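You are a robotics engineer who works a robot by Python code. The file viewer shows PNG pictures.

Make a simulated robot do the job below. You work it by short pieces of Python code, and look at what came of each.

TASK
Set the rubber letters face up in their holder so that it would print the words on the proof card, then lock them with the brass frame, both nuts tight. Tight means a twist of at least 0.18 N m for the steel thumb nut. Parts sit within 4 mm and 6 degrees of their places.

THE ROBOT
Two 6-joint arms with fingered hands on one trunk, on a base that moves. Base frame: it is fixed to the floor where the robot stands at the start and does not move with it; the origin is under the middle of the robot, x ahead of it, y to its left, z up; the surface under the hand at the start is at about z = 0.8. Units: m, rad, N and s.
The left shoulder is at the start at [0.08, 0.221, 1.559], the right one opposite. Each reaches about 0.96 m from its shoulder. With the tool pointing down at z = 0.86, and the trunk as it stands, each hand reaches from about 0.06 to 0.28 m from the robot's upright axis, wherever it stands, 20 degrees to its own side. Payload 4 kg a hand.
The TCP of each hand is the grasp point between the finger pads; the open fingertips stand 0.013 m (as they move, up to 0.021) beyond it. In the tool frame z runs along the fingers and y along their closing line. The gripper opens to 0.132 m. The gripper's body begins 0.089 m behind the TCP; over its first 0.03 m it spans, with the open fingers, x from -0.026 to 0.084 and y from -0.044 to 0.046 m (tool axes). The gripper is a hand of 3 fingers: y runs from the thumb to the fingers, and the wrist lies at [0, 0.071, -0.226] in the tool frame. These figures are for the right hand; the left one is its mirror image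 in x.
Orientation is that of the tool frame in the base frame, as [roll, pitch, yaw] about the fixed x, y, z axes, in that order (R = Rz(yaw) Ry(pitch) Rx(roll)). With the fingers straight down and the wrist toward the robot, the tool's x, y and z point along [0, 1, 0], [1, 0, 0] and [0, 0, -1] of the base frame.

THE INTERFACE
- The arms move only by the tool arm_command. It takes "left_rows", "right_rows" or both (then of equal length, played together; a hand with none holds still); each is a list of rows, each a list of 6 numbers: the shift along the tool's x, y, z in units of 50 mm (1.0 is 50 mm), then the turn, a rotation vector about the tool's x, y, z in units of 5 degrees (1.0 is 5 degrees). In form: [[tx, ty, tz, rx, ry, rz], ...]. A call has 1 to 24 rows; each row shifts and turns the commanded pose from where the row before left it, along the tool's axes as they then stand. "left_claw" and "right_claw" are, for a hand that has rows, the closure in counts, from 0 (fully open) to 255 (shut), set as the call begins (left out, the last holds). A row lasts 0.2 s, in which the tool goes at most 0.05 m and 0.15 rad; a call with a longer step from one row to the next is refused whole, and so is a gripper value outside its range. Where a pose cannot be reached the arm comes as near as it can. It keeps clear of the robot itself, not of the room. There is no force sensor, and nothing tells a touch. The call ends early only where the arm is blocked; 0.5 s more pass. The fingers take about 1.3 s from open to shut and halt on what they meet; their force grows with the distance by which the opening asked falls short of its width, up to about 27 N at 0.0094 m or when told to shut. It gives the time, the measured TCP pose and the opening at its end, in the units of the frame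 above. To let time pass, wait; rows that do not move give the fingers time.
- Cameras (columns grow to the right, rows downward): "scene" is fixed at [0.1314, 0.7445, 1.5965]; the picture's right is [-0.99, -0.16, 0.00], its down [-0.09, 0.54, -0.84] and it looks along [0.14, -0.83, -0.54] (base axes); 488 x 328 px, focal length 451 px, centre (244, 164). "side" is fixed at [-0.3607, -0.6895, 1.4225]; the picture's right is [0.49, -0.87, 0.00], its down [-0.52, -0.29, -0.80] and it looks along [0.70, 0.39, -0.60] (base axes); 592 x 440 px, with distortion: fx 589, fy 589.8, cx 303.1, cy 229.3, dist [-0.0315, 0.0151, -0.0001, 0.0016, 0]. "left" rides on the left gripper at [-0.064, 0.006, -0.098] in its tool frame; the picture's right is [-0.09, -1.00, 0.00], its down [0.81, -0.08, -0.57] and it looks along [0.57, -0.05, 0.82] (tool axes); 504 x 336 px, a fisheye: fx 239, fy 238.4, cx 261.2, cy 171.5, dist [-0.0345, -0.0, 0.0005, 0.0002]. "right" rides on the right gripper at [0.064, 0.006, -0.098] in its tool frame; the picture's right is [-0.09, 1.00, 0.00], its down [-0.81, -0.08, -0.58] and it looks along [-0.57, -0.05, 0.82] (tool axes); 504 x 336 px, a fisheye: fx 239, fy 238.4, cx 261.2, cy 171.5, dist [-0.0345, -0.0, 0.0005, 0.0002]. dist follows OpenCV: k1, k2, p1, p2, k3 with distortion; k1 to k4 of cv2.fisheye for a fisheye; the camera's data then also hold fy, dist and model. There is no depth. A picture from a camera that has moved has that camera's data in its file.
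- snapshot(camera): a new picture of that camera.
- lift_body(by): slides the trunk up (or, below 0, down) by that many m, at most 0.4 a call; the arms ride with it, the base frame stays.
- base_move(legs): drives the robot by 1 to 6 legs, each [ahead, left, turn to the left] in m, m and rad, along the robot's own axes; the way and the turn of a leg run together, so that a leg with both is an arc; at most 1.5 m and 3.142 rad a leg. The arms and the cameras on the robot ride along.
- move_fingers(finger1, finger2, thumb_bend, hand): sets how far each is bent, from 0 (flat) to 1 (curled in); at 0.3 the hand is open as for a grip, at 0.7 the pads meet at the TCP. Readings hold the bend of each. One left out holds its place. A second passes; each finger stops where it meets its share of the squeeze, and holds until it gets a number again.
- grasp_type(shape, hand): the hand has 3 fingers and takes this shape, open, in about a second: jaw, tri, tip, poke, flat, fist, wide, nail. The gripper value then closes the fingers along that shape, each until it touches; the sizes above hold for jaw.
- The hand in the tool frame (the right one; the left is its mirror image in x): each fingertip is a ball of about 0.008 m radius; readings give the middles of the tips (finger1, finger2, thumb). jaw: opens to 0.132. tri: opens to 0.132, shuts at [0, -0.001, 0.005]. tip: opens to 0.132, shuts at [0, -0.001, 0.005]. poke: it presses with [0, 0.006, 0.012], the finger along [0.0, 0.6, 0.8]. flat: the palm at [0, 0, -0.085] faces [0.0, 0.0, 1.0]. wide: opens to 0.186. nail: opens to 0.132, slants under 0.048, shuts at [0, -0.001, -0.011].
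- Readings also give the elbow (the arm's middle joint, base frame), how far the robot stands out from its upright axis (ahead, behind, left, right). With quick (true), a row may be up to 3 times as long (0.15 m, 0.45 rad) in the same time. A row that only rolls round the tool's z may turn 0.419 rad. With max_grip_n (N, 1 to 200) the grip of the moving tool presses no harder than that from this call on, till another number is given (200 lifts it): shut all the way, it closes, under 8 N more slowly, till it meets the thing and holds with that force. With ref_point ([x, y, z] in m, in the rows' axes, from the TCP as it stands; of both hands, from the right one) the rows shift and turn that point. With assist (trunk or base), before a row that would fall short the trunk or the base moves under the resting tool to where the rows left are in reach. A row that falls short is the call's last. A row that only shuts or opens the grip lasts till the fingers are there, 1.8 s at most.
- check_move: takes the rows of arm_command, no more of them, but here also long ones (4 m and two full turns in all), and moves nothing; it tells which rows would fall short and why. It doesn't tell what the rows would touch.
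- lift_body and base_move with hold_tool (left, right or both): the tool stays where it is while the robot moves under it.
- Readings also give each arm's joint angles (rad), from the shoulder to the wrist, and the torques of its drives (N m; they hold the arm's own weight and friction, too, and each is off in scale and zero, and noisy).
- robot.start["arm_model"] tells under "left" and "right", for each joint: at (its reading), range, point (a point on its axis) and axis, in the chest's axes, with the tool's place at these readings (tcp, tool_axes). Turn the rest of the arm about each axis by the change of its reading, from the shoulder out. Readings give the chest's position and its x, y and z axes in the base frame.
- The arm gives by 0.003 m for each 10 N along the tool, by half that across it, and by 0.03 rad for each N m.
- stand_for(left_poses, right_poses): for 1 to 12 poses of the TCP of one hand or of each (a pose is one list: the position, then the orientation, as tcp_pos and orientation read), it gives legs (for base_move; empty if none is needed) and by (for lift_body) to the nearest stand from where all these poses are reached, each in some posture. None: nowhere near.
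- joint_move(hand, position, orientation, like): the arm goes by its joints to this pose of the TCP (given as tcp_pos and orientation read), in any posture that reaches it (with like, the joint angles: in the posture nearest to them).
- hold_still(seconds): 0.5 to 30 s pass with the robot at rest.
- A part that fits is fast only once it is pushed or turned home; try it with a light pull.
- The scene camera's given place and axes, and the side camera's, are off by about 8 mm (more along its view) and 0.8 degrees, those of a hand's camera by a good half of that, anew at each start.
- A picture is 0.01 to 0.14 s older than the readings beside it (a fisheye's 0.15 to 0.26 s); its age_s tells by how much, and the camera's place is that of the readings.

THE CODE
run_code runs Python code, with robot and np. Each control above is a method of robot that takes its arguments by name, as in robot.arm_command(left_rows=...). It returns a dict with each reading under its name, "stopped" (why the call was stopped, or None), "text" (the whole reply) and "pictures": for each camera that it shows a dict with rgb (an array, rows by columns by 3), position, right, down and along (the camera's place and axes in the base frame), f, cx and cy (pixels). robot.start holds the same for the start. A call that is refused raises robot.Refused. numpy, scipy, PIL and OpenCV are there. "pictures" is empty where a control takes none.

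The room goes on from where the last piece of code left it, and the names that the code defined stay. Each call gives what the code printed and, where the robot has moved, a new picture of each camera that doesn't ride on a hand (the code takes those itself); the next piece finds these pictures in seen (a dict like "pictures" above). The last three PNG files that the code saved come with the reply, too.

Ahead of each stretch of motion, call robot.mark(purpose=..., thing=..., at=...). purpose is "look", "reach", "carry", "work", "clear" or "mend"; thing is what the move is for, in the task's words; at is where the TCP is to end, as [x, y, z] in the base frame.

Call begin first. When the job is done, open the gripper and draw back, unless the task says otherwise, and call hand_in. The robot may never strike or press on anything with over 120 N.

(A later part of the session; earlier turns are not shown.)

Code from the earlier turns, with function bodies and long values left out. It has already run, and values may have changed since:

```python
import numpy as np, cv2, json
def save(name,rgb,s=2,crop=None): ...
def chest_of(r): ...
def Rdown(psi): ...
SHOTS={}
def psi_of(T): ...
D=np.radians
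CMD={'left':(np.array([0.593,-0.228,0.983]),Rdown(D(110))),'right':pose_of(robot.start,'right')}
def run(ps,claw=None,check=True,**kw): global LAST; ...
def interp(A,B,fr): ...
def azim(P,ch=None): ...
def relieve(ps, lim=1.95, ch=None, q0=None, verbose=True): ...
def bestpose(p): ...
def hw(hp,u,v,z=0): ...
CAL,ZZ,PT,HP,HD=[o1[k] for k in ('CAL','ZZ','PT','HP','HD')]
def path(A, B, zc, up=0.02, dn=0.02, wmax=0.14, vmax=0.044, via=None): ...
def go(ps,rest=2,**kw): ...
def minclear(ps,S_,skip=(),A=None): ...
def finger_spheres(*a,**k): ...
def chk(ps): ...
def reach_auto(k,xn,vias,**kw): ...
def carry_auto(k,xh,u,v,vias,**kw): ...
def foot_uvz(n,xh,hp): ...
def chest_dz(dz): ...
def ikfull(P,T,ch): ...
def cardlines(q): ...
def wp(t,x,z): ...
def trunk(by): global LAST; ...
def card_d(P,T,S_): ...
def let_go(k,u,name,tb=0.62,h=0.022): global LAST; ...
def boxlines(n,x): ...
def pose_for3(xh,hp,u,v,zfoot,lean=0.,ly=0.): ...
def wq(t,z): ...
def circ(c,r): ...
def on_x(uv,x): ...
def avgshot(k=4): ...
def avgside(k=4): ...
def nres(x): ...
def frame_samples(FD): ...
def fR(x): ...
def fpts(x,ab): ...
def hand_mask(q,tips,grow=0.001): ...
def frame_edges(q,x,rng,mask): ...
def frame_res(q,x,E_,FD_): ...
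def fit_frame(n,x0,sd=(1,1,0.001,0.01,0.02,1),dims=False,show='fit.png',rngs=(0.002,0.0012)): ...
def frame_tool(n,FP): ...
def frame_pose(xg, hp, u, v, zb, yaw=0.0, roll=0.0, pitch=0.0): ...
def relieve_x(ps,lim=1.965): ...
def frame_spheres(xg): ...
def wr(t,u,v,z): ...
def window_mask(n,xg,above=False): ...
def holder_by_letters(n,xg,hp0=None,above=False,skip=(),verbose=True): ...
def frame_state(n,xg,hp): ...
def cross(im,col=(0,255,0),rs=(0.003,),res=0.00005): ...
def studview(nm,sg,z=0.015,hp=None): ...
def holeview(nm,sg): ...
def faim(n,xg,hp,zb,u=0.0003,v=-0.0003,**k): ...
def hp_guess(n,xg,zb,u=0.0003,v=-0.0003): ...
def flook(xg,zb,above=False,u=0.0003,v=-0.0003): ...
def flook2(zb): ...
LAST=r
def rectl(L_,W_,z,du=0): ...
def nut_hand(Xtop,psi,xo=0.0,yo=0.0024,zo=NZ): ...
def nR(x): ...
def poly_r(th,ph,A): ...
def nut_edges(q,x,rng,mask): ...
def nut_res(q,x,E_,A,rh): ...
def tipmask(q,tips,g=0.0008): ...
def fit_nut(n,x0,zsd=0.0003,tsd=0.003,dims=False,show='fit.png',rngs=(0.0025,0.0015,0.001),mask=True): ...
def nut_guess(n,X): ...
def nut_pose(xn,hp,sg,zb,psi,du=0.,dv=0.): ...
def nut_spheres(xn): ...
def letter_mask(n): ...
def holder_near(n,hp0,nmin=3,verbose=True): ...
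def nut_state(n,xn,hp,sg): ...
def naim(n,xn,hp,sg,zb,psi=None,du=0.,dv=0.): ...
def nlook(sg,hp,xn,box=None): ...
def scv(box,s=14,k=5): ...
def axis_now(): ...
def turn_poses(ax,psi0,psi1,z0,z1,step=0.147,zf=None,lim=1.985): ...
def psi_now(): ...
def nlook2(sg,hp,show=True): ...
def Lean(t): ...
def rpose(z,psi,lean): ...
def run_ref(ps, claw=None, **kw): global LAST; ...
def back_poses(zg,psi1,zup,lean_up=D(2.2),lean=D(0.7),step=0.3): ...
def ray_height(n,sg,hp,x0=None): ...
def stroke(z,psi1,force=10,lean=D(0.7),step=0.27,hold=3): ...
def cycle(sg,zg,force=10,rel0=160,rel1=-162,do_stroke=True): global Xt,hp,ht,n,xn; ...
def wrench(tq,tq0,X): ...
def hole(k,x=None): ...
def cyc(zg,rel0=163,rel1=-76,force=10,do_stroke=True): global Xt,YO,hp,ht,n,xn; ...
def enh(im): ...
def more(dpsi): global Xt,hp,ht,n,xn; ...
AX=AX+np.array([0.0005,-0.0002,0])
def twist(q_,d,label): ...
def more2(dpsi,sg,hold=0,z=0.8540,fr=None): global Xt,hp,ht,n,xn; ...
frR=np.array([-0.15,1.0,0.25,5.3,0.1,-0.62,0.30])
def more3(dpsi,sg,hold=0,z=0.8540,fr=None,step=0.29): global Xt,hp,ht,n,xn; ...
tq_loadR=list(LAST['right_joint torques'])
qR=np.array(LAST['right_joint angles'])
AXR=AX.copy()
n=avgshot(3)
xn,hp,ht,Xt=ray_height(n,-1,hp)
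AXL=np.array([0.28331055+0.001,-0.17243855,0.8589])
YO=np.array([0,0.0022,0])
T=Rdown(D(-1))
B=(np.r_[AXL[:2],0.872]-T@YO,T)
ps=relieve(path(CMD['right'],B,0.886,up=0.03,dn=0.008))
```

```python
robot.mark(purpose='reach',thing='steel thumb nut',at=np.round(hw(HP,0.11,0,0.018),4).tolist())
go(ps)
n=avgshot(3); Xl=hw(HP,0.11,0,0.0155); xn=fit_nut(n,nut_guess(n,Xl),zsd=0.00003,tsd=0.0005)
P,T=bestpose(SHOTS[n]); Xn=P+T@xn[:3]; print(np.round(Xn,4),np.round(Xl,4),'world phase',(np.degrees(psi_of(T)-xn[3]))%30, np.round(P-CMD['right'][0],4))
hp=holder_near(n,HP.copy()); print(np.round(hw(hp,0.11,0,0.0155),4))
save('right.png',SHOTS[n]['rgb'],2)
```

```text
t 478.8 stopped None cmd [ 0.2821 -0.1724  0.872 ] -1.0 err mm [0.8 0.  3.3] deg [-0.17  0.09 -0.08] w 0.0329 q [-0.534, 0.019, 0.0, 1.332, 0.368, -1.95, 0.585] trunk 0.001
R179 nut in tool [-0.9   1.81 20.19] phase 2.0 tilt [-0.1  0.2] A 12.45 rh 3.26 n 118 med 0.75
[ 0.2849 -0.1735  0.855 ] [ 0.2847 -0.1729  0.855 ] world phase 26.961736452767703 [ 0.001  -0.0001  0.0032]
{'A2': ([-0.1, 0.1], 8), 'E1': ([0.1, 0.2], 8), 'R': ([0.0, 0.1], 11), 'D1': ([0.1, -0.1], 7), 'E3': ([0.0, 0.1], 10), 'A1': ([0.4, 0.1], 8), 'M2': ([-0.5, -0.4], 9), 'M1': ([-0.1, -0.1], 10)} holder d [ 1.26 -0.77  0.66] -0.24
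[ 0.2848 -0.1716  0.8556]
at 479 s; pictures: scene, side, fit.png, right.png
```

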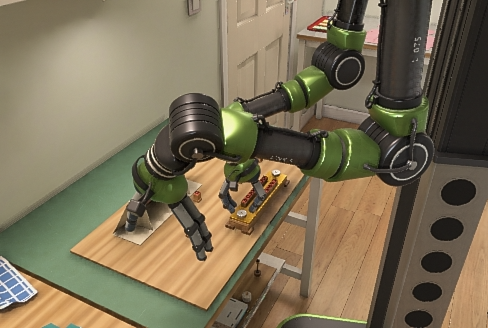

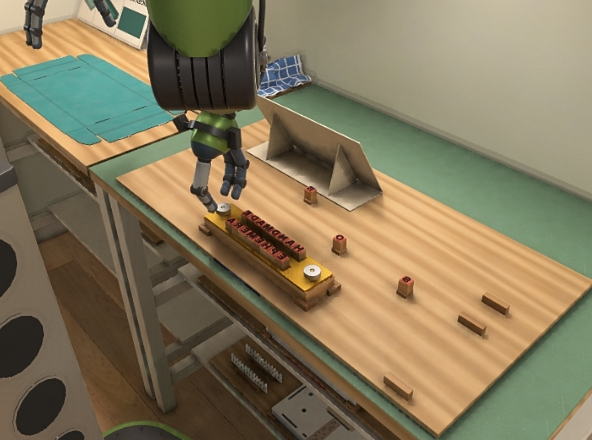

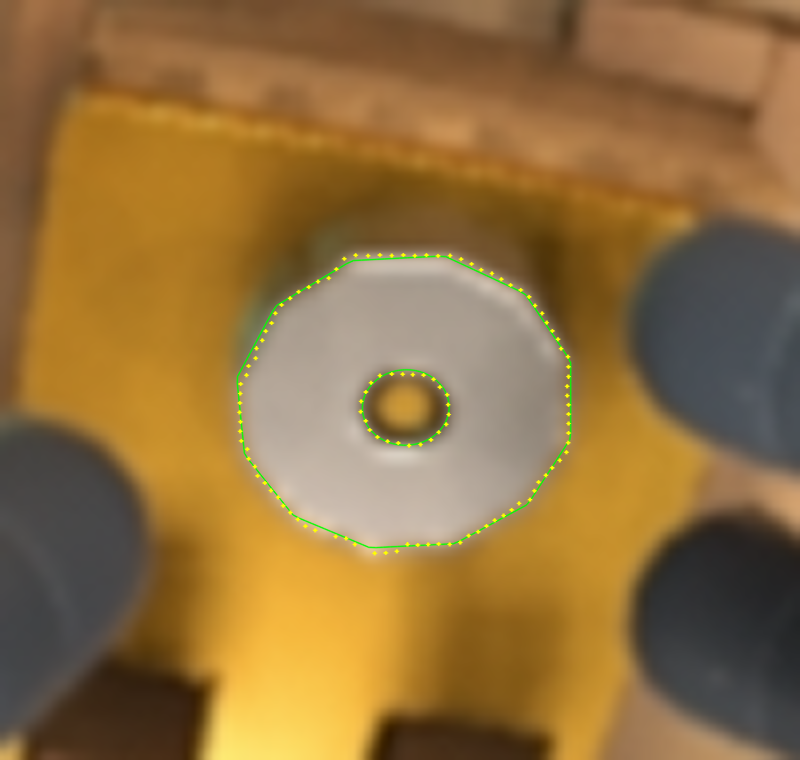

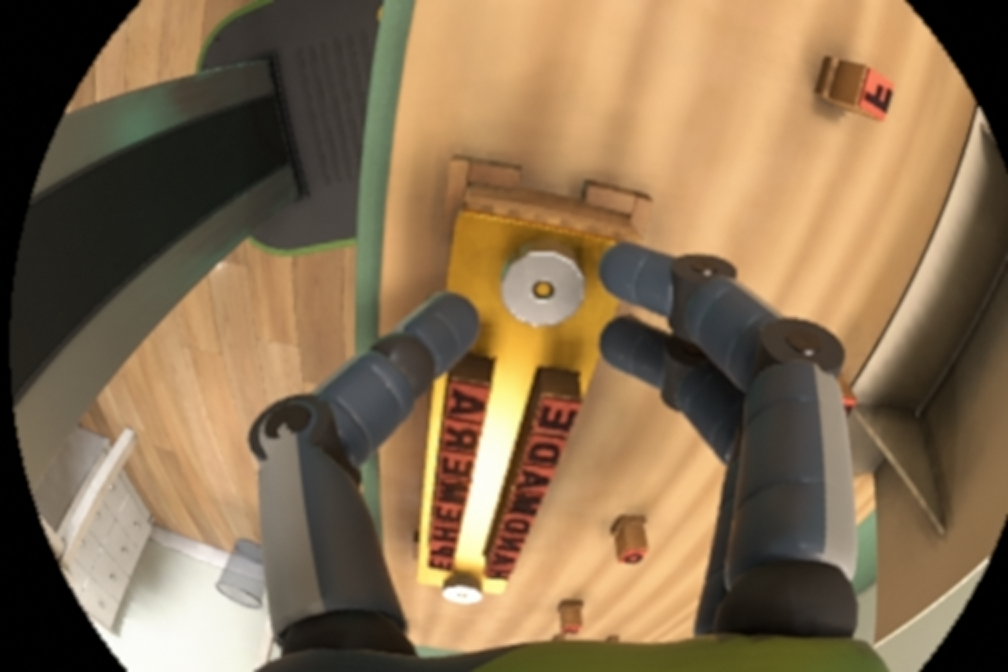

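```python
P0,T0=CMD['right']; YO=np.array([0,0.0017,0])
go([(np.r_[P0[:2],z_],T0) for z_ in (0.863,0.857,0.8538)],rest=1)
AX=axis_now(); AZ=azim(AX,chest_of(LAST))
n=avgshot(3); xn,hp,ht,Xt=ray_height(n,1,hp); tq_free=list(LAST['right_joint torques']); print(tq_free)
assert abs(xn[1]-0.002)<0.002 and abs(xn[0]+0.63*(xn[2]-0.002))<0.0025
robot.mark(purpose='work',thing='steel thumb nut',at=np.round(hw(HP,0.11,0,0.018),4).tolist())
frL=np.array([-0.01,6.88,0.48,4.84,0.45,-0.45,0.25])
more3(24,1,hold=7,z=0.8538,fr=frL,step=0.15)
```

```text
t 479.9 stopped None cmd [ 0.2821 -0.1724  0.8538] -1.0 err mm [1.  0.7 4. ] deg [-0.17  0.09 -0.08] w 0.033 q [-0.536, 0.04, 0.0, 1.253, 0.363, -1.895, 0.564] trunk 0.001
R180 nut in tool [-0.41  1.63  0.91] phase 2.0 tilt [ 0.7 -1.5] A 12.10 rh 3.21 n 120 med 0.53
   top height 17.77 (miss 0.22) in tool [ 0.2   1.65 -0.02] world phase 26.9
[-0.36, 7.59, 0.3, 4.68, 0.38, -0.12, -0.03]
   11 rows, clear [('holder', 2.8), ('stud1', 5.0), ('@E1', 16.4)]
t 483.0 stopped None cmd [ 0.2823 -0.1717  0.8538] -25.0 err mm [1.8 1.4 3.2] deg [-0.06  0.    0.32] w 0.0166 tq [0.74, 5.88, 0.52, 5.21, -0.55, -0.14, 0.56]
[[0.0126, 0.0111, 0.0045], [-0.0124, 0.0183, 0.0048], [0.0, -0.0145, 0.0037]]
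vs free run F tool [-2.   2.8  1.6] Mz 0.12 +- 0.10 j7 row [-0.097 -0.    -0.     0.    -0.643  0.766]
R181 nut in tool [-0.58  3.38 -2.28] phase 9.4 tilt [-0.1 -0.2] A 12.11 rh 3.17 n 66 med 0.48
   top height 17.06 (miss 0.67) in tool [-2.42  3.38  0.47] world phase 25.9
[ 0.2501 -0.2776  0.8394 -0.3254] [ 0.2502 -0.2774  0.8395 -0.3185]
at 483 s; pictures: scene, side, fit.png, right.png
```

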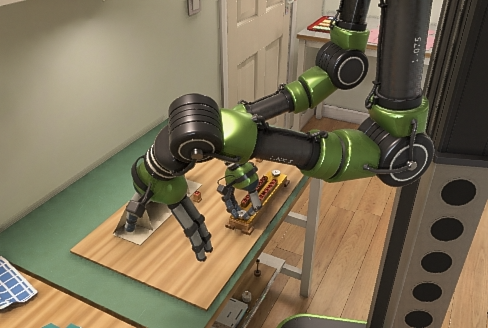

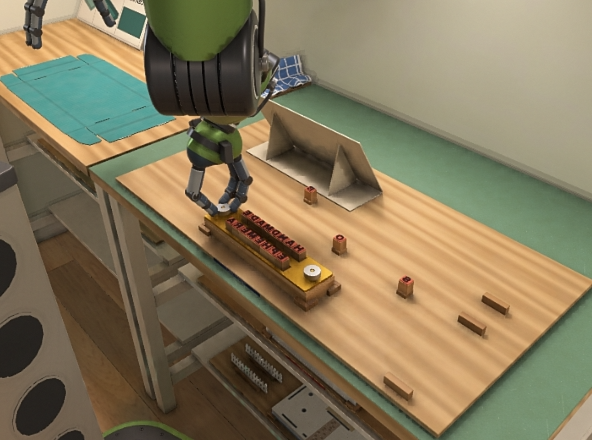

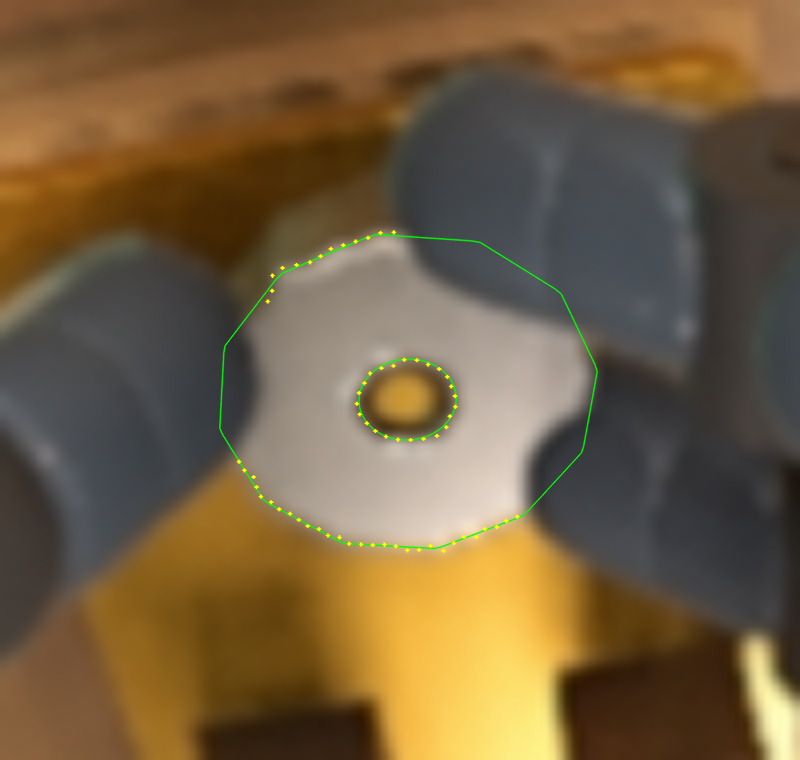

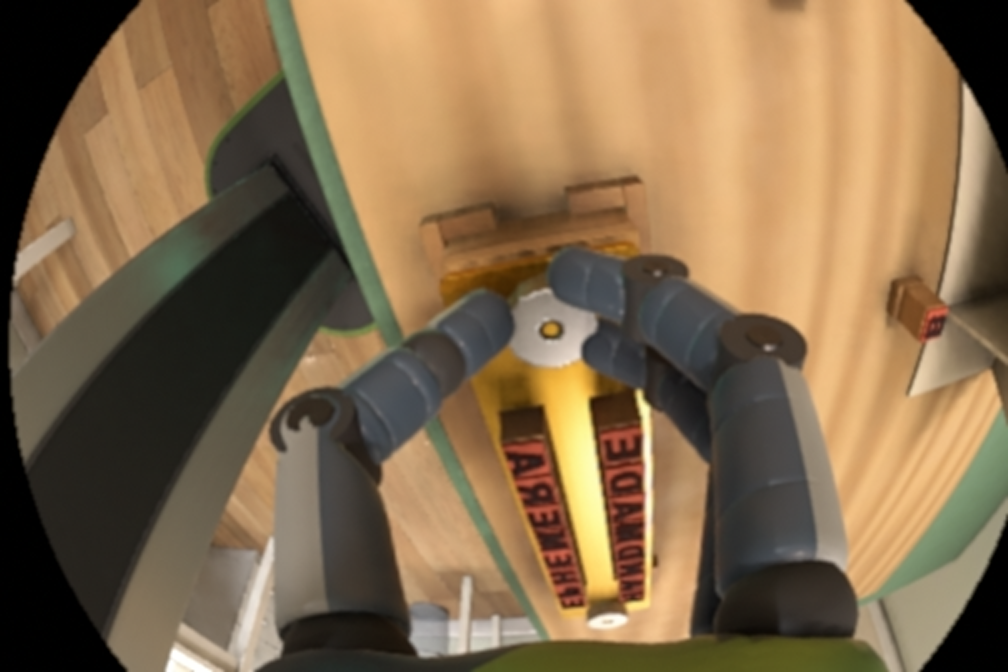

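```python
tqA=list(LAST['right_joint torques']); nA=n; qA=LAST['right_joint angles']
r=robot.hold_still(seconds=2.0); LAST=r
print(tqA,r['right_joint torques'],qA,r['right_joint angles'],r['right_fingertips'])
n=avgshot(3); xn,hp,ht,Xt=ray_height(n,1,hp)
a=cv2.cvtColor(SHOTS[nA]['rgb'],cv2.COLOR_RGB2GRAY).astype(np.float32); b=cv2.cvtColor(SHOTS[n]['rgb'],cv2.COLOR_RGB2GRAY).astype(np.float32)
def reg(a,b,box):
    m=np.zeros(a.shape,np.uint8); m[box[1]:box[3],box[0]:box[2]]=1; W=np.eye(2,3,dtype=np.float32)
    _,W=cv2.findTransformECC(a,b,W,cv2.MOTION_EUCLIDEAN,(3,100,1e-7),m,3); c=np.array([(box[0]+box[2])/2,(box[1]+box[3])/2,1]); return np.round(W@c-c[:2],2),round(float(np.degrees(np.arctan2(W[1,0],W[0,0]))),3)
print(reg(a,b,(245,195,325,315)),reg(a,b,(200,70,330,125)),reg(a,b,(60,20,180,150)))
```

```text
[0.74, 5.88, 0.52, 5.21, -0.55, -0.14, 0.56] [1.11, 6.53, 0.36, 5.2, -0.54, -0.31, 0.54] [-0.48, -0.01, 0.0, 1.311, 0.539, -1.747, 0.881] [-0.482, -0.012, 0.0, 1.311, 0.541, -1.745, 0.885] [[0.0114, 0.0102, 0.0042], [-0.0124, 0.0183, 0.0048], [0.0, -0.0145, 0.0037]]
R182 nut in tool [-1.14  3.3  -1.68] phase 9.7 tilt [-0.2 -0.2] A 12.11 rh 3.21 n 65 med 0.42
   top height 16.90 (miss 0.52) in tool [-2.81  3.3   0.8 ] world phase 25.5
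(array([0.48, 0.  ]), -0.211) (array([-0.09,  0.3 ]), -0.268) (array([-0.19,  0.89]), -0.284)
at 485 s; pictures: scene, side, fit.png
```

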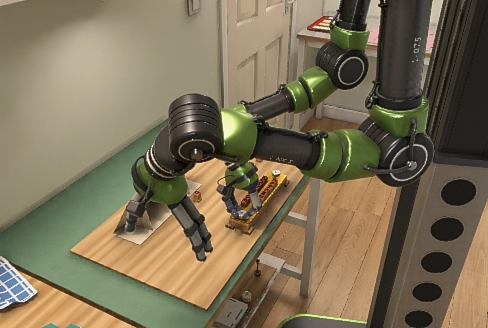

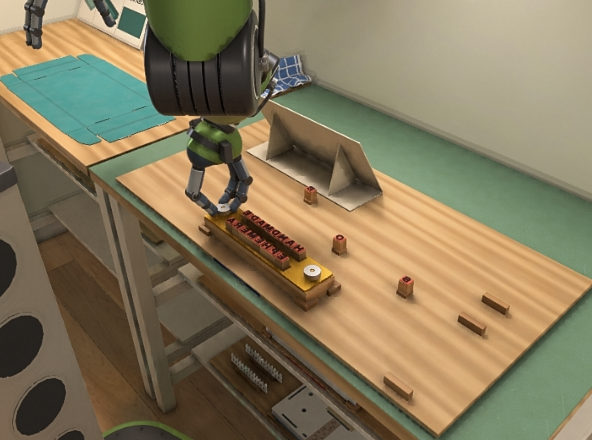

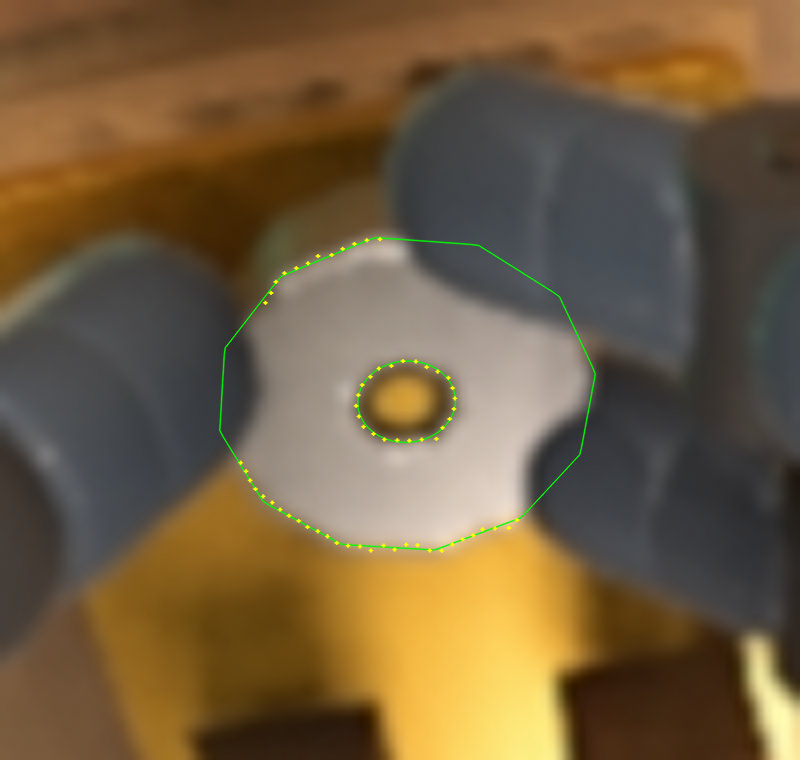

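```python
tq_loadL=list(LAST['right_joint torques']); qL=np.array(LAST['right_joint angles'])
YO=np.array([0.0030,0.0020,0]); psi0=psi_now(); psi1=D(-9)
P0,T0=CMD['right']; B=rpose(0.8540,psi1,0.)
ps=[CMD['right']]+[(P+[0,0,dz],T) for (P,T),dz in zip(interp(CMD['right'],B,[0.0,0.5,1]),[0.002,0.002,0.001])]+[B]*2
print(minclear(ps,finger_spheres(0.024,0.025))[:3])
run(ps,claw=193); print(LAST['right_fingertips'],LAST['right_joint torques'])
n=avgshot(3); xn,hp,ht,Xt=ray_height(n,1,hp); print('x at z=2: %.2f'%((xn[0]+0.63*(xn[2]-0.002))*1000))
save('right.png',SHOTS[n]['rgb'],2)
```

```text
[('holder', 2.8), ('stud1', 11.1), ('@E1', 15.7)]
t 487.7 stopped None cmd [ 0.2814 -0.1751  0.854 ] -9.0 err mm [1.  0.6 2.9] deg [-0.04  0.1   0.07] w 0.0324 q [-0.504, 0.017, 0.0, 1.281, 0.422, -1.857, 0.66] trunk 0.001
[[0.012, 0.0241, 0.0052], [-0.0121, 0.0243, 0.0056], [-0.0001, -0.025, 0.0037]] [-0.93, 6.09, 0.22, 4.24, 0.3, -0.39, 0.18]
R183 nut in tool [2.87 1.77 1.11] phase 24.0 tilt [ 0.3 -1.8] A 12.10 rh 3.25 n 120 med 0.52
   top height 17.40 (miss 0.39) in tool [3.4  1.79 0.25] world phase 27.1
x at z=2: 2.31
at 488 s; pictures: scene, side, fit.png, right.png
```

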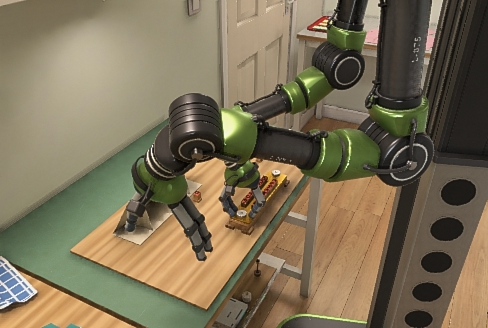

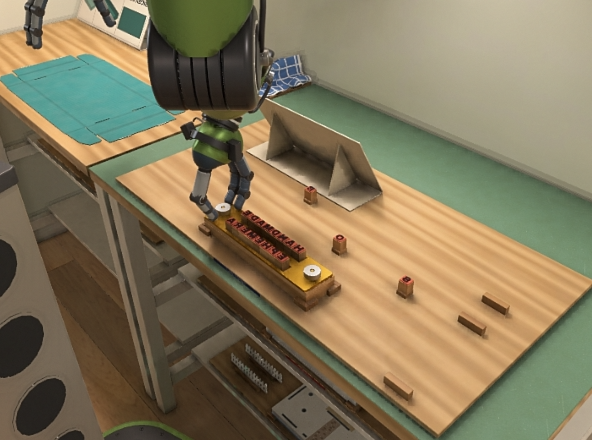

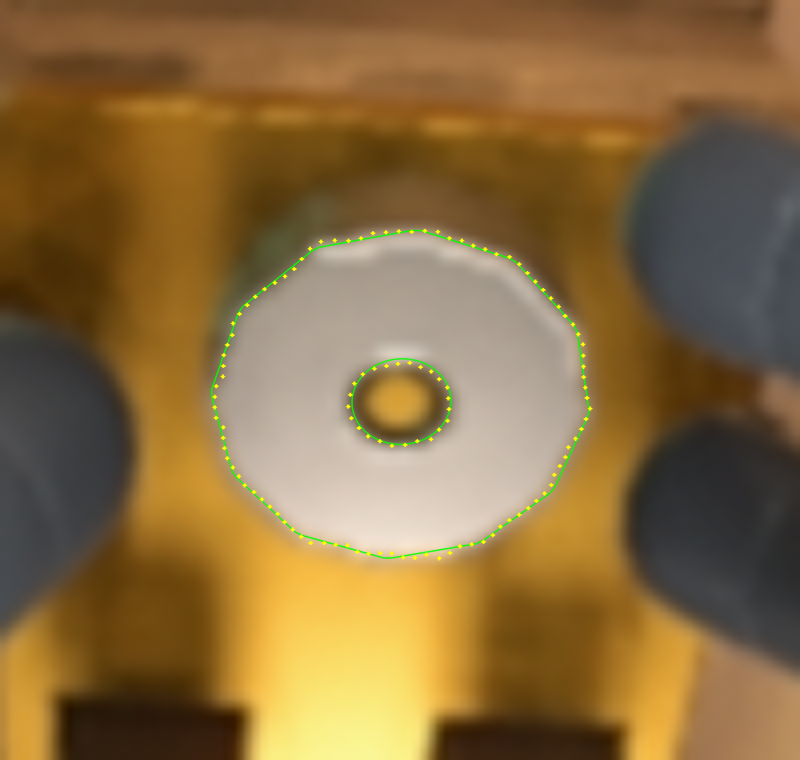

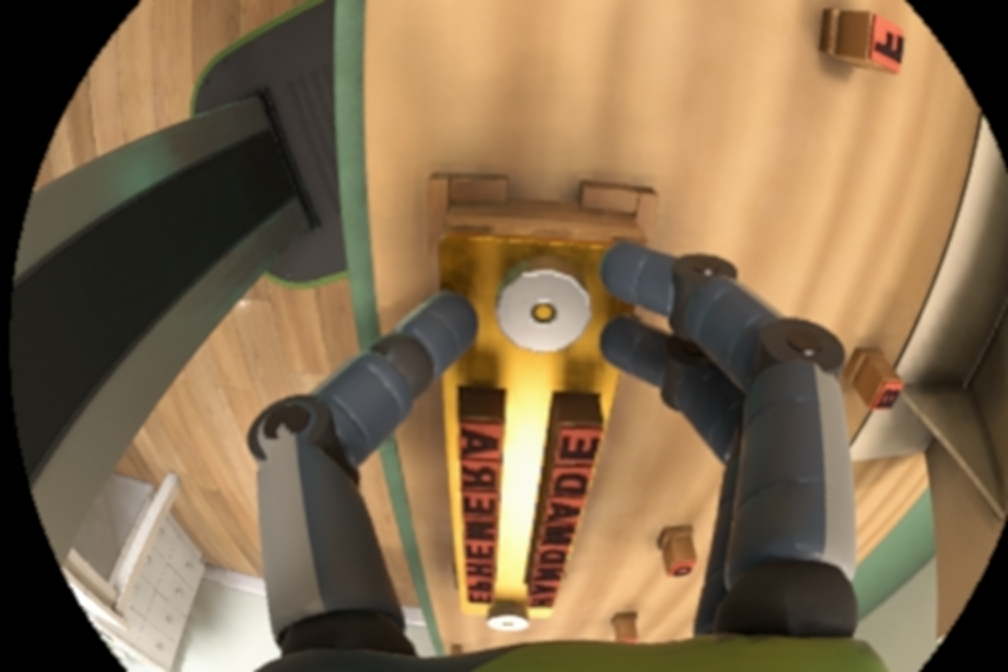

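```python
frL=np.array([-0.4,6.6,0.3,4.6,0.42,-0.40,0.30])
more3(9,1,hold=7,z=0.8540,fr=frL,step=0.08)
```

```text
10 rows, clear [('holder', 3.0), ('stud1', 3.2), ('@E1', 15.8)]
t 490.7 stopped None cmd [ 0.281  -0.1747  0.854 ] -18.0 err mm [0.3 0.9 3.4] deg [-0.02 -0.27  0.82] w 0.017 tq [0.12, 5.33, 0.54, 4.29, 0.39, -0.61, 0.44]
[[0.0111, 0.0154, 0.0052], [-0.012, 0.0123, 0.0042], [-0.0006, -0.0156, 0.0025]]
vs free run F tool [-1.2 -0.5  0.2] Mz 0.08 +- 0.11 j7 row [-0.097 -0.    -0.     0.    -0.643  0.766]
R184 nut in tool [ 2.98  2.32 -0.72] phase 18.8 tilt [-0.1 -0.8] A 12.10 rh 3.23 n 70 med 0.60
   top height 16.99 (miss 0.41) in tool [2.23 2.31 0.48] world phase 24.0
[ 0.2491 -0.2766  0.8395 -0.3242] [ 0.2502 -0.2774  0.8395 -0.3185]
at 491 s; pictures: scene, side, fit.png, right.png
```

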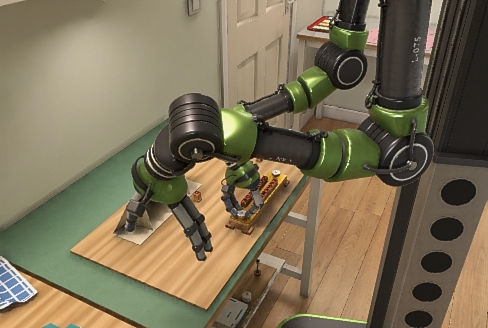

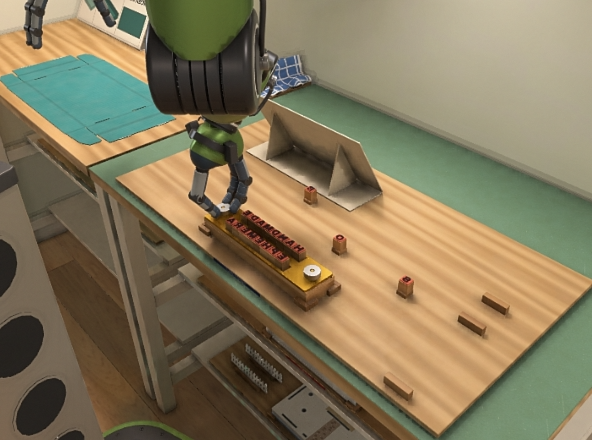

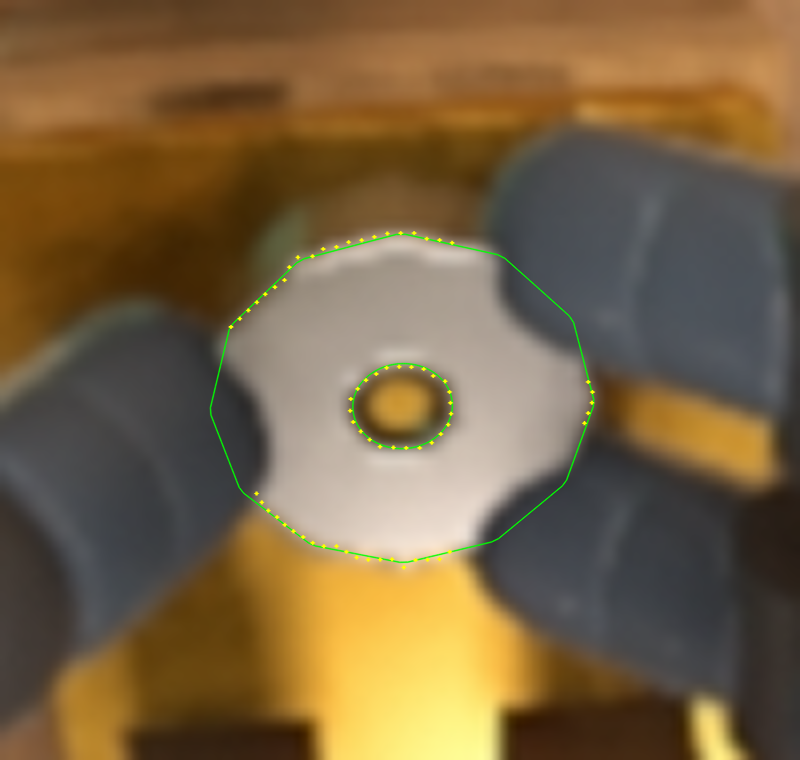

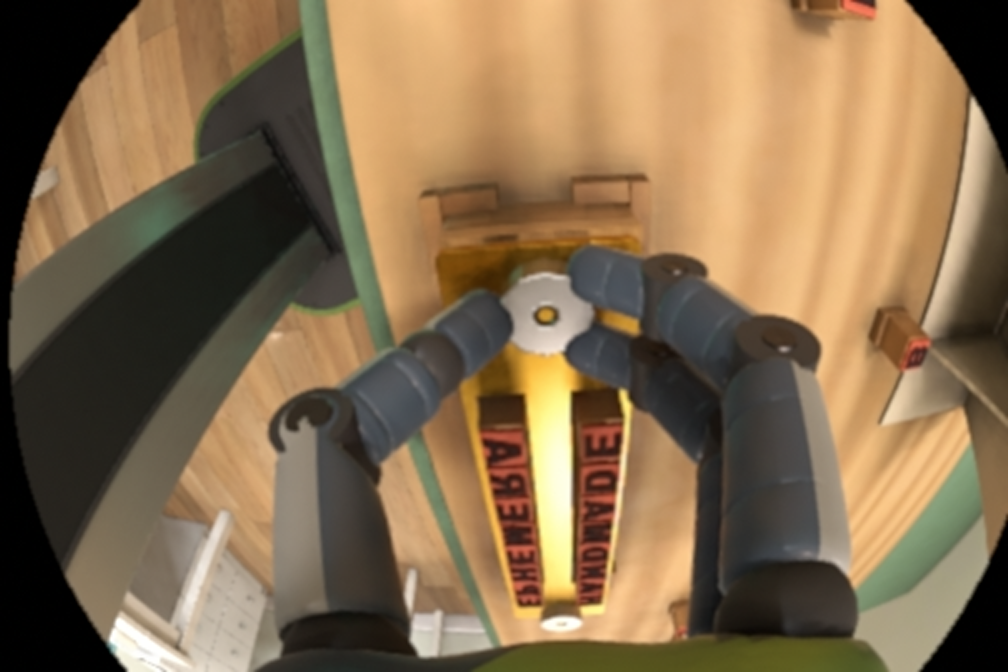

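```python
more3(8,1,hold=0,z=0.8540,fr=frL,step=0.08)
```

```text
3 rows, clear [('holder', 3.0), ('stud1', 3.2), ('@E1', 13.1)]
t 491.6 stopped None cmd [ 0.2807 -0.1742  0.854 ] -26.0 err mm [1.7 0.8 2.5] deg [-0.32 -0.01  0.8 ] w 0.0171 tq [0.64, 2.68, 0.24, 3.85, 0.37, -0.93, 0.88]
[[0.0111, 0.0154, 0.0052], [-0.0115, 0.0151, 0.0046], [-0.0006, -0.0156, 0.0025]]
vs free run F tool [-3.5 -1.6  0.6] Mz 0.41 +- 0.10 j7 row [-0.097 -0.    -0.     0.    -0.643  0.766]
R185 nut in tool [ 2.84  2.64 -1.1 ] phase 11.6 tilt [-0.1 -0.7] A 12.10 rh 3.17 n 70 med 0.66
   top height 17.15 (miss 0.80) in tool [2.13 2.63 0.03] world phase 23.1
[ 0.2483 -0.2764  0.8391 -0.3376] [ 0.2502 -0.2774  0.8395 -0.3185]
at 492 s; pictures: scene, side, fit.png, right.png
```

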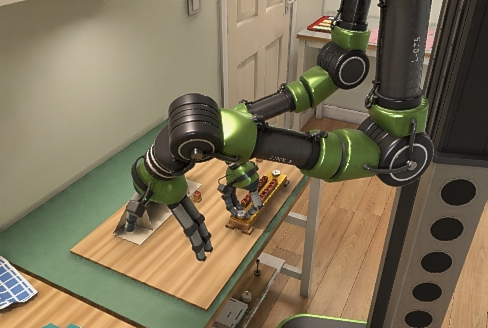

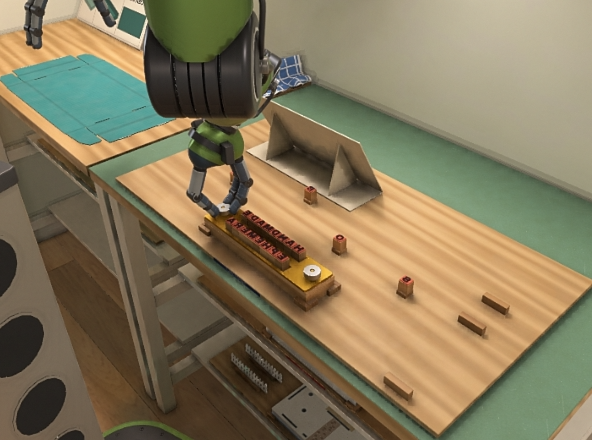

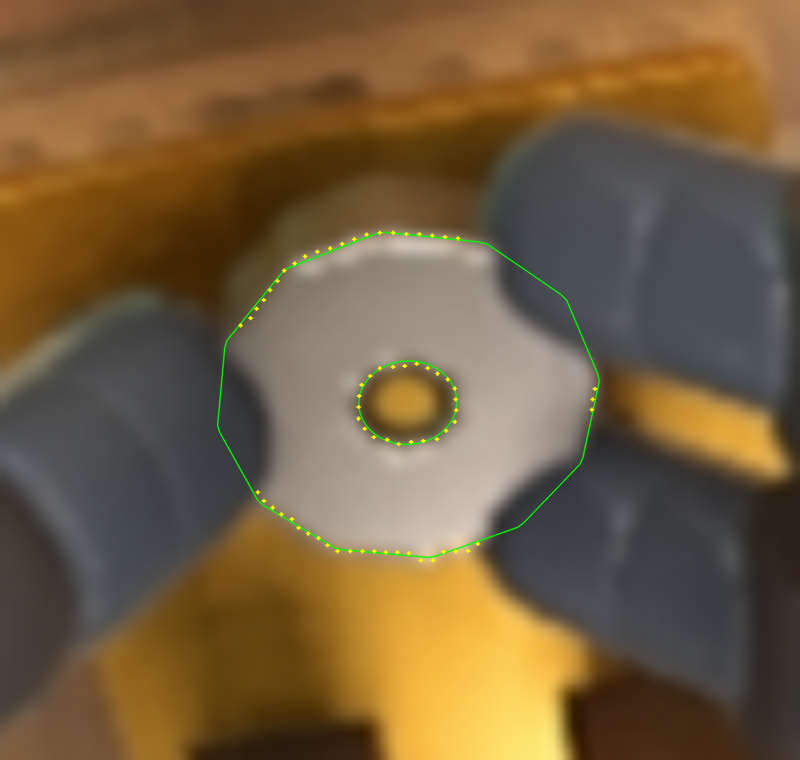

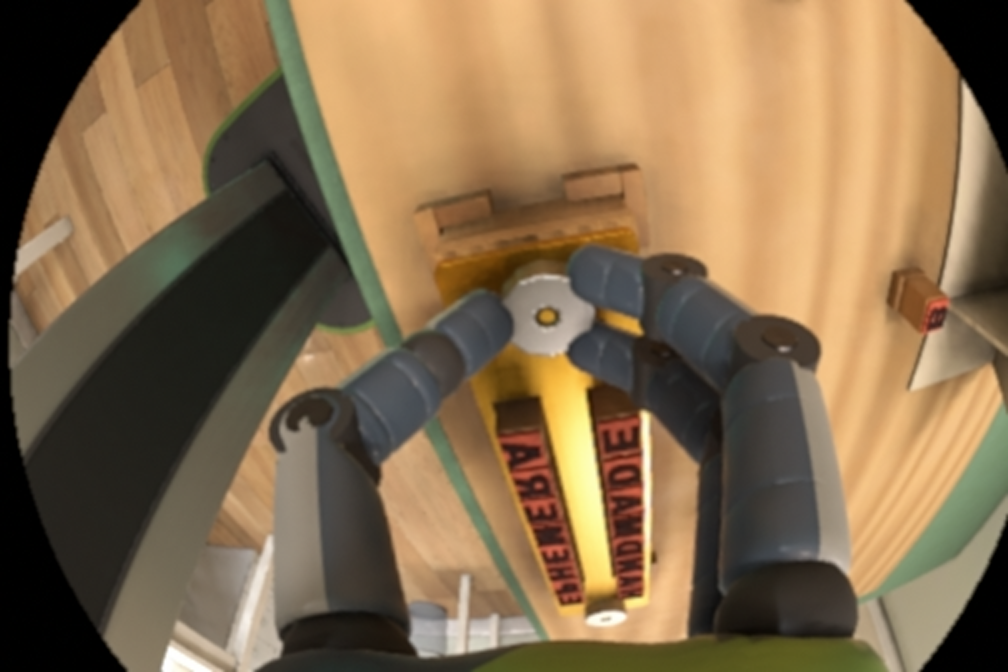

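```python
tq_loadL=list(LAST['right_joint torques']); qL=np.array(LAST['right_joint angles'])
robot.mark(purpose='clear',thing='steel thumb nut',at=np.round(CMD['right'][0]+[0,0,0.003],4).tolist())
run_ref([CMD['right']]*2,claw=193); print(LAST['right_fingertips'])
twist(qL,np.array(tq_loadL)-LAST['right_joint torques'],'left, release')
n=avgshot(3); xn,hp,ht,Xt=ray_height(n,1,hp); print(np.round(hp,4))
YO=np.array([0.0030,0.0022,0]); T=Rdown(D(-15.5)); B=(np.r_[AXR[:2],0.870]-T@YO,T)
ps=relieve(path(CMD['right'],B,0.886,up=0.03,dn=0.010))
print(len(ps),minclear(ps[2:],finger_spheres(0.024,0.025),A=ps[1]),minclear(ps[:2],finger_spheres(0.024,0.025)),chk(ps))
for p in ps: print(np.round(p[0],3),round(np.degrees(psi_of(p[1]))))
```

```text
t 493.5 stopped None cmd [ 0.2807 -0.1742  0.854 ] -26.0 err mm [ 0.3 -0.9  3.8] deg [-0.4   0.23 -0.06] w 0.0308 tq [-0.52, 5.93, 0.41, 4.51, 0.46, -0.17, 0.1]
[[0.0121, 0.0235, 0.0053], [-0.0115, 0.0217, 0.0054], [-0.0002, -0.0241, 0.004]]
left, release F tool [-4.4 -1.5 -1.8] Mz 0.52 +- 0.10 j7 row [-0.097 -0.    -0.     0.    -0.643  0.766]
R186 nut in tool [ 5.34  2.7  -2.12] phase 12.1 tilt [-0.1  0. ] A 12.10 rh 3.14 n 118 med 0.37
   top height 17.06 (miss 0.43) in tool [3.95 2.68 0.14] world phase 21.8
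[ 0.2499 -0.2768  0.8403 -0.3222]
9 rows; lean max 6.2 end 3.9 elbow min 1.35 j6 -1.95..-1.76 |j7| 0.93 err 0.0000
9 [('@E4', 13.3), ('@P', 13.7), ('@H2', 13.8), ('@E2', 14.1)] [('holder', 6.6), ('stud1', 11.5), ('@E1', 12.6), ('@A2', 26.5)] every row is in reach
[ 0.281 -0.174  0.864] -26
[ 0.281 -0.174  0.884] -26
[ 0.269 -0.209  0.888] -24
[ 0.258 -0.245  0.888] -23
[ 0.246 -0.28   0.888] -21
[ 0.235 -0.315  0.888] -19
[ 0.224 -0.351  0.888] -17
[ 0.213 -0.385  0.88 ] -16
[ 0.213 -0.385  0.87 ] -16
at 493 s; pictures: scene, side, fit.png
```

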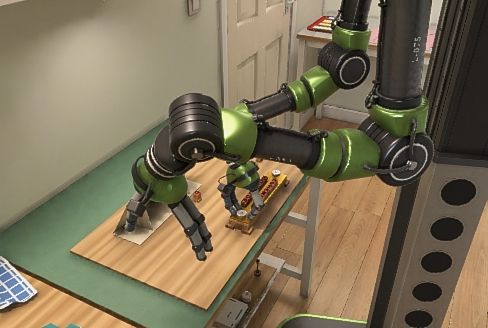

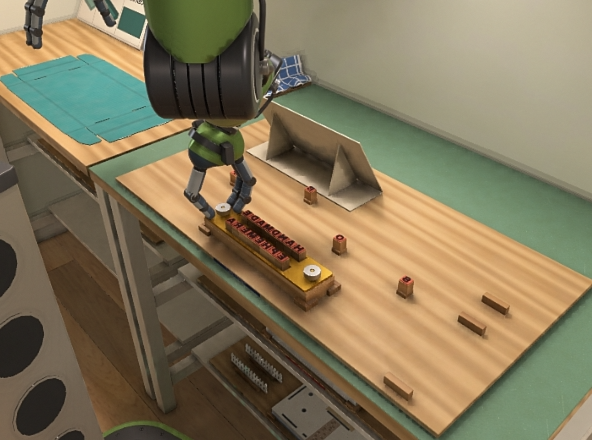

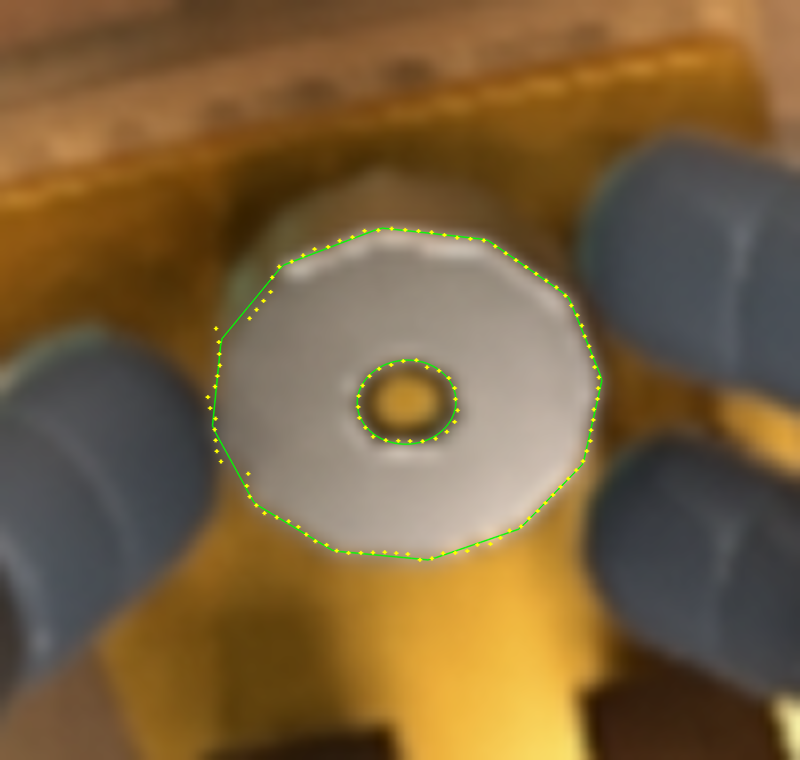

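```python
robot.mark(purpose='reach',thing='steel thumb nut',at=np.round(hw(HP,-0.11,0,0.018),4).tolist())
go(ps)
n=avgshot(3); Xr=hw(HP,-0.11,0,0.0148); xn=fit_nut(n,nut_guess(n,Xr),zsd=0.00003,tsd=0.0005)
P,T=bestpose(SHOTS[n]); Xn=P+T@xn[:3]; print(np.round(Xn,4),np.round(Xr,4),'world phase',(np.degrees(psi_of(T)-xn[3]))%30, np.round(P-CMD['right'][0],4))
print('axis in commanded coordinates',np.round(Xn-(P-CMD['right'][0]),4),np.round(AXR,4))
save('right.png',SHOTS[n]['rgb'],2)
```

```text
t 496.7 stopped None cmd [ 0.2126 -0.3849  0.87  ] -15.5 err mm [ 0.6 -0.4  3.8] deg [-0.24 -0.07  0.25] w 0.0321 q [0.161, -0.339, 0.0, 1.674, 0.072, -1.958, 0.106] trunk 0.001
R187 nut in tool [ 1.5   0.12 19.47] phase 24.3 tilt [ 4.1 -0.4] A 12.45 rh 3.32 n 117 med 0.78
[ 0.2154 -0.3838  0.8543] [ 0.2158 -0.3819  0.8543] world phase 20.49070804854938 [ 0.001  -0.0001  0.0037]
axis in commanded coordinates [ 0.2144 -0.3838  0.8506] [ 0.2155 -0.3826  0.8566]
at 497 s; pictures: scene, side, fit.png, right.png
```

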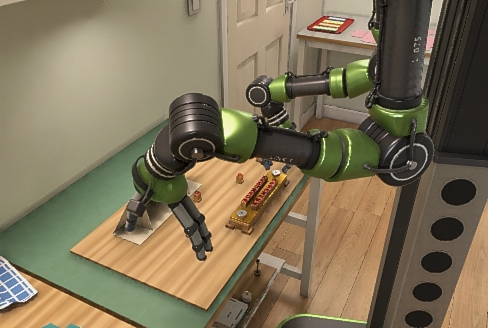

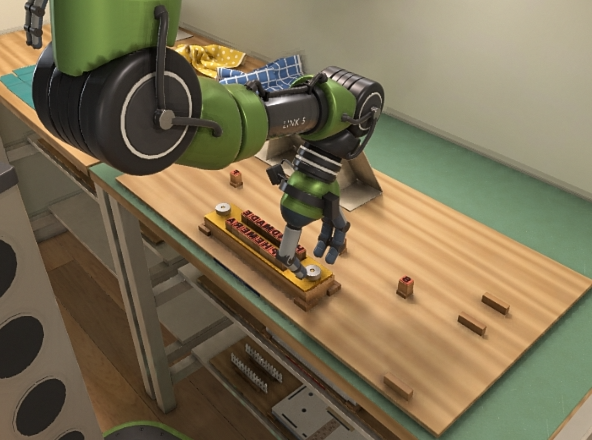

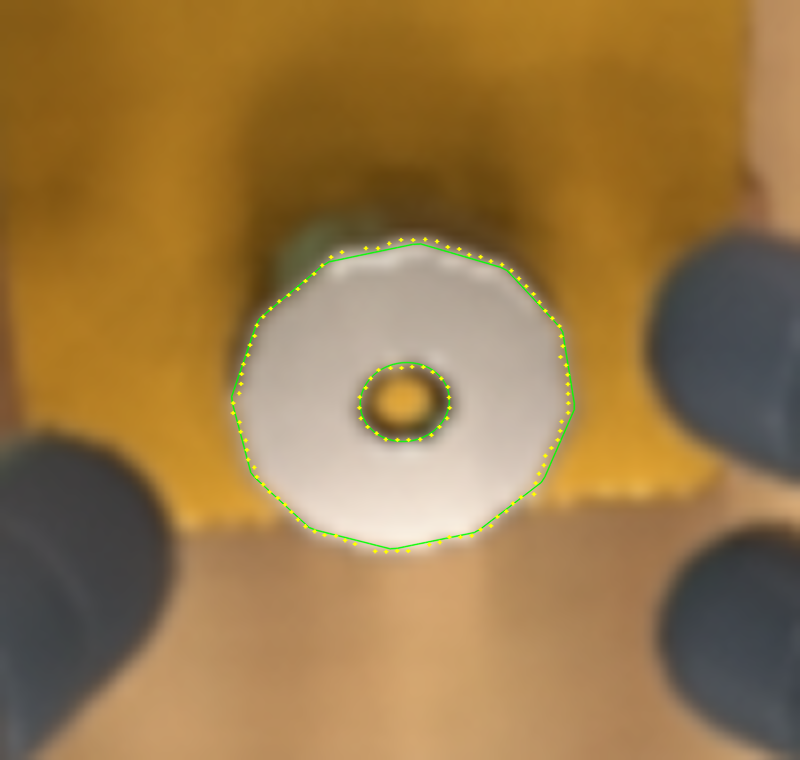

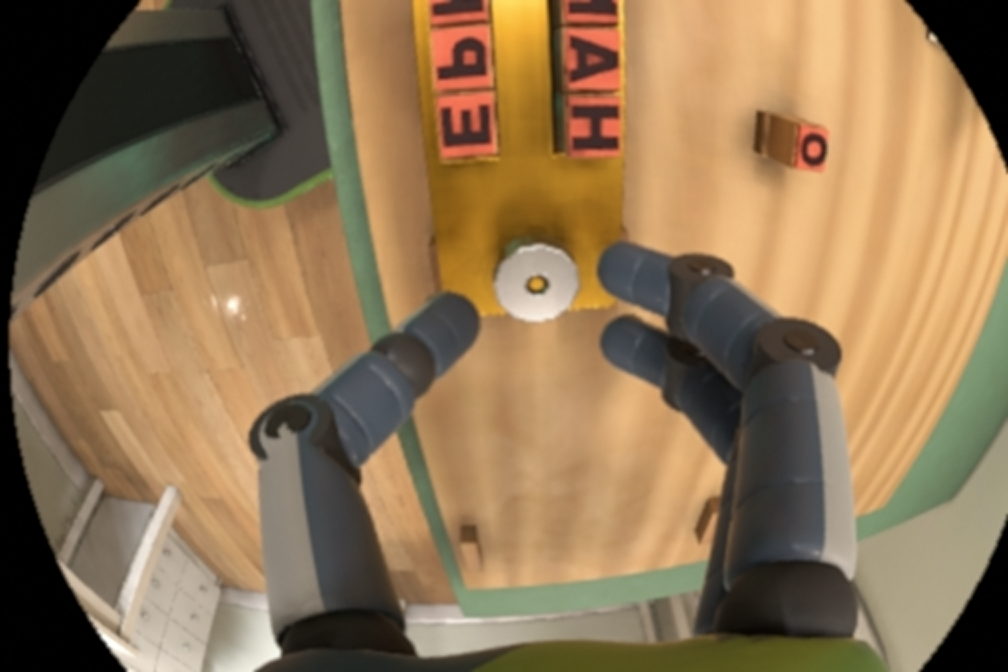

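```python
AX=np.array([0.2147,-0.3835,0.856]); AZ=azim(AX,chest_of(LAST))
go(interp(CMD['right'],rpose(0.8540,D(-15.5),0.),[0.5,0.85,1]),rest=1)
n=avgshot(3); xn,hp,ht,Xt=ray_height(n,-1,hp); xo=xn[0]+0.63*(xn[2]-0.002); print('x at z=2: %.2f'%(xo*1000),LAST['right_joint torques'])
assert abs(xn[1]-0.002)<0.0015 and abs(xo-0.0027)<0.0012
robot.mark(purpose='work',thing='steel thumb nut',at=np.round(hw(HP,-0.11,0,0.018),4).tolist())
more3(17,-1,hold=7,z=0.8540,fr=frR,step=0.08)
```

```text
t 497.7 stopped None cmd [ 0.2118 -0.3858  0.854 ] -15.5 err mm [ 1.7 -1.4  2.1] deg [-0.02  0.16 -0.02] w 0.0321 q [0.169, -0.276, 0.0, 1.564, 0.072, -1.984, 0.105] trunk 0.001
R188 nut in tool [3.49 0.55 2.76] phase 26.2 tilt [ 0.3 -2.2] A 12.09 rh 3.27 n 97 med 0.55
   top height 15.31 (miss 0.59) in tool [3.5  0.55 2.74] world phase 18.3
x at z=2: 3.97 [-0.62, -0.35, 0.15, 4.06, 0.12, -0.53, 0.06]
Traceback (most recent call last):
  File "code217", line 4, in <module>
    assert abs(xn[1]-0.002)<0.0015 and abs(xo-0.0027)<0.0012
           ^^^^^^^^^^^^^^^^^^^^^^^^^^^^^^^^^^^^^^^^^^^^^^^^^
AssertionError
at 498 s; pictures: scene, side, fit.png
```

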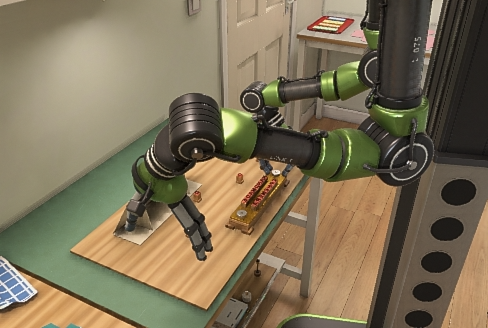

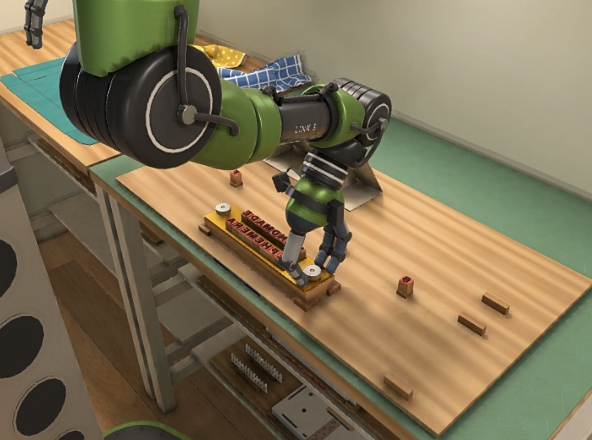

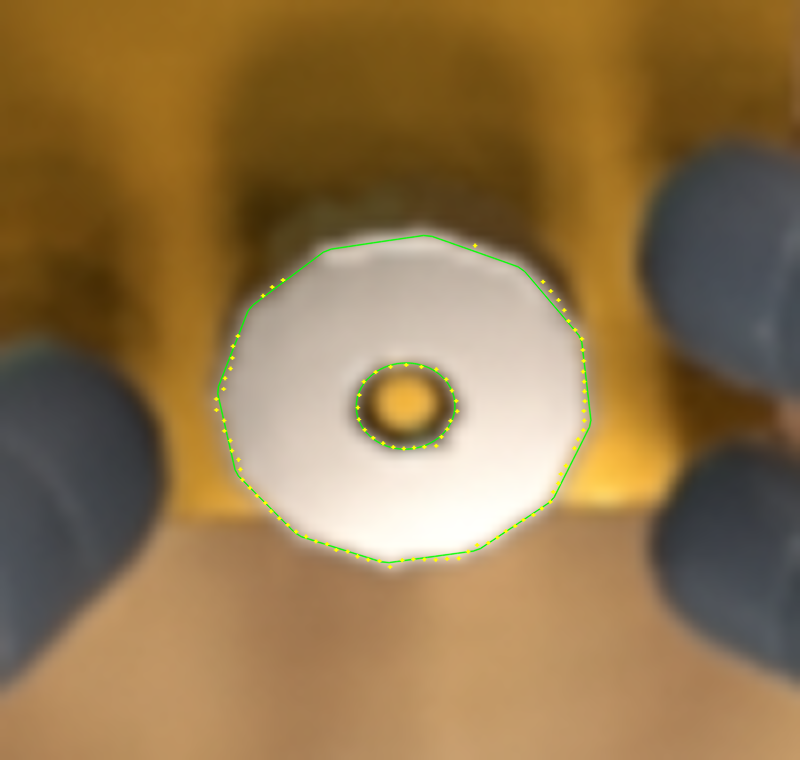

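```python
AX=AX+Rdown(D(-15.5))@np.array([0.0007,-0.0012,0])
robot.mark(purpose='work',thing='steel thumb nut',at=np.round(hw(HP,-0.11,0,0.018),4).tolist())
more3(17,-1,hold=7,z=0.8540,fr=frR,step=0.08)
```

```text
12 rows, clear [('stud-1', 1.5), ('holder', 3.0), ('@H1', 21.9)]
t 500.6 stopped None cmd [ 0.2103 -0.3839  0.854 ] -32.5 err mm [1.3 0.1 3.3] deg [ 0.13 -0.33  0.43] w 0.0174 tq [0.78, 0.2, 0.3, 4.85, -0.34, -0.41, 0.6]
[[0.0117, 0.0169, 0.0046], [-0.0114, 0.0114, 0.0048], [-0.0001, -0.015, 0.0033]]
vs free run F tool [-1.9  0.5  2.4] Mz 0.19 +- 0.11 j7 row [-0.097 -0.    -0.     0.    -0.643  0.766]
R189 nut in tool [ 4.16  2.89 -0.25] phase 11.0 tilt [-0.  -0.3] A 12.10 rh 3.16 n 68 med 0.80
   top height 15.09 (miss 0.14) in tool [2.08 2.88 3.14] world phase 16.9
[ 0.25   -0.2793  0.8391 -0.3235] [ 0.2502 -0.2774  0.8395 -0.3185]
at 501 s; pictures: scene, side, fit.png, right.png
```

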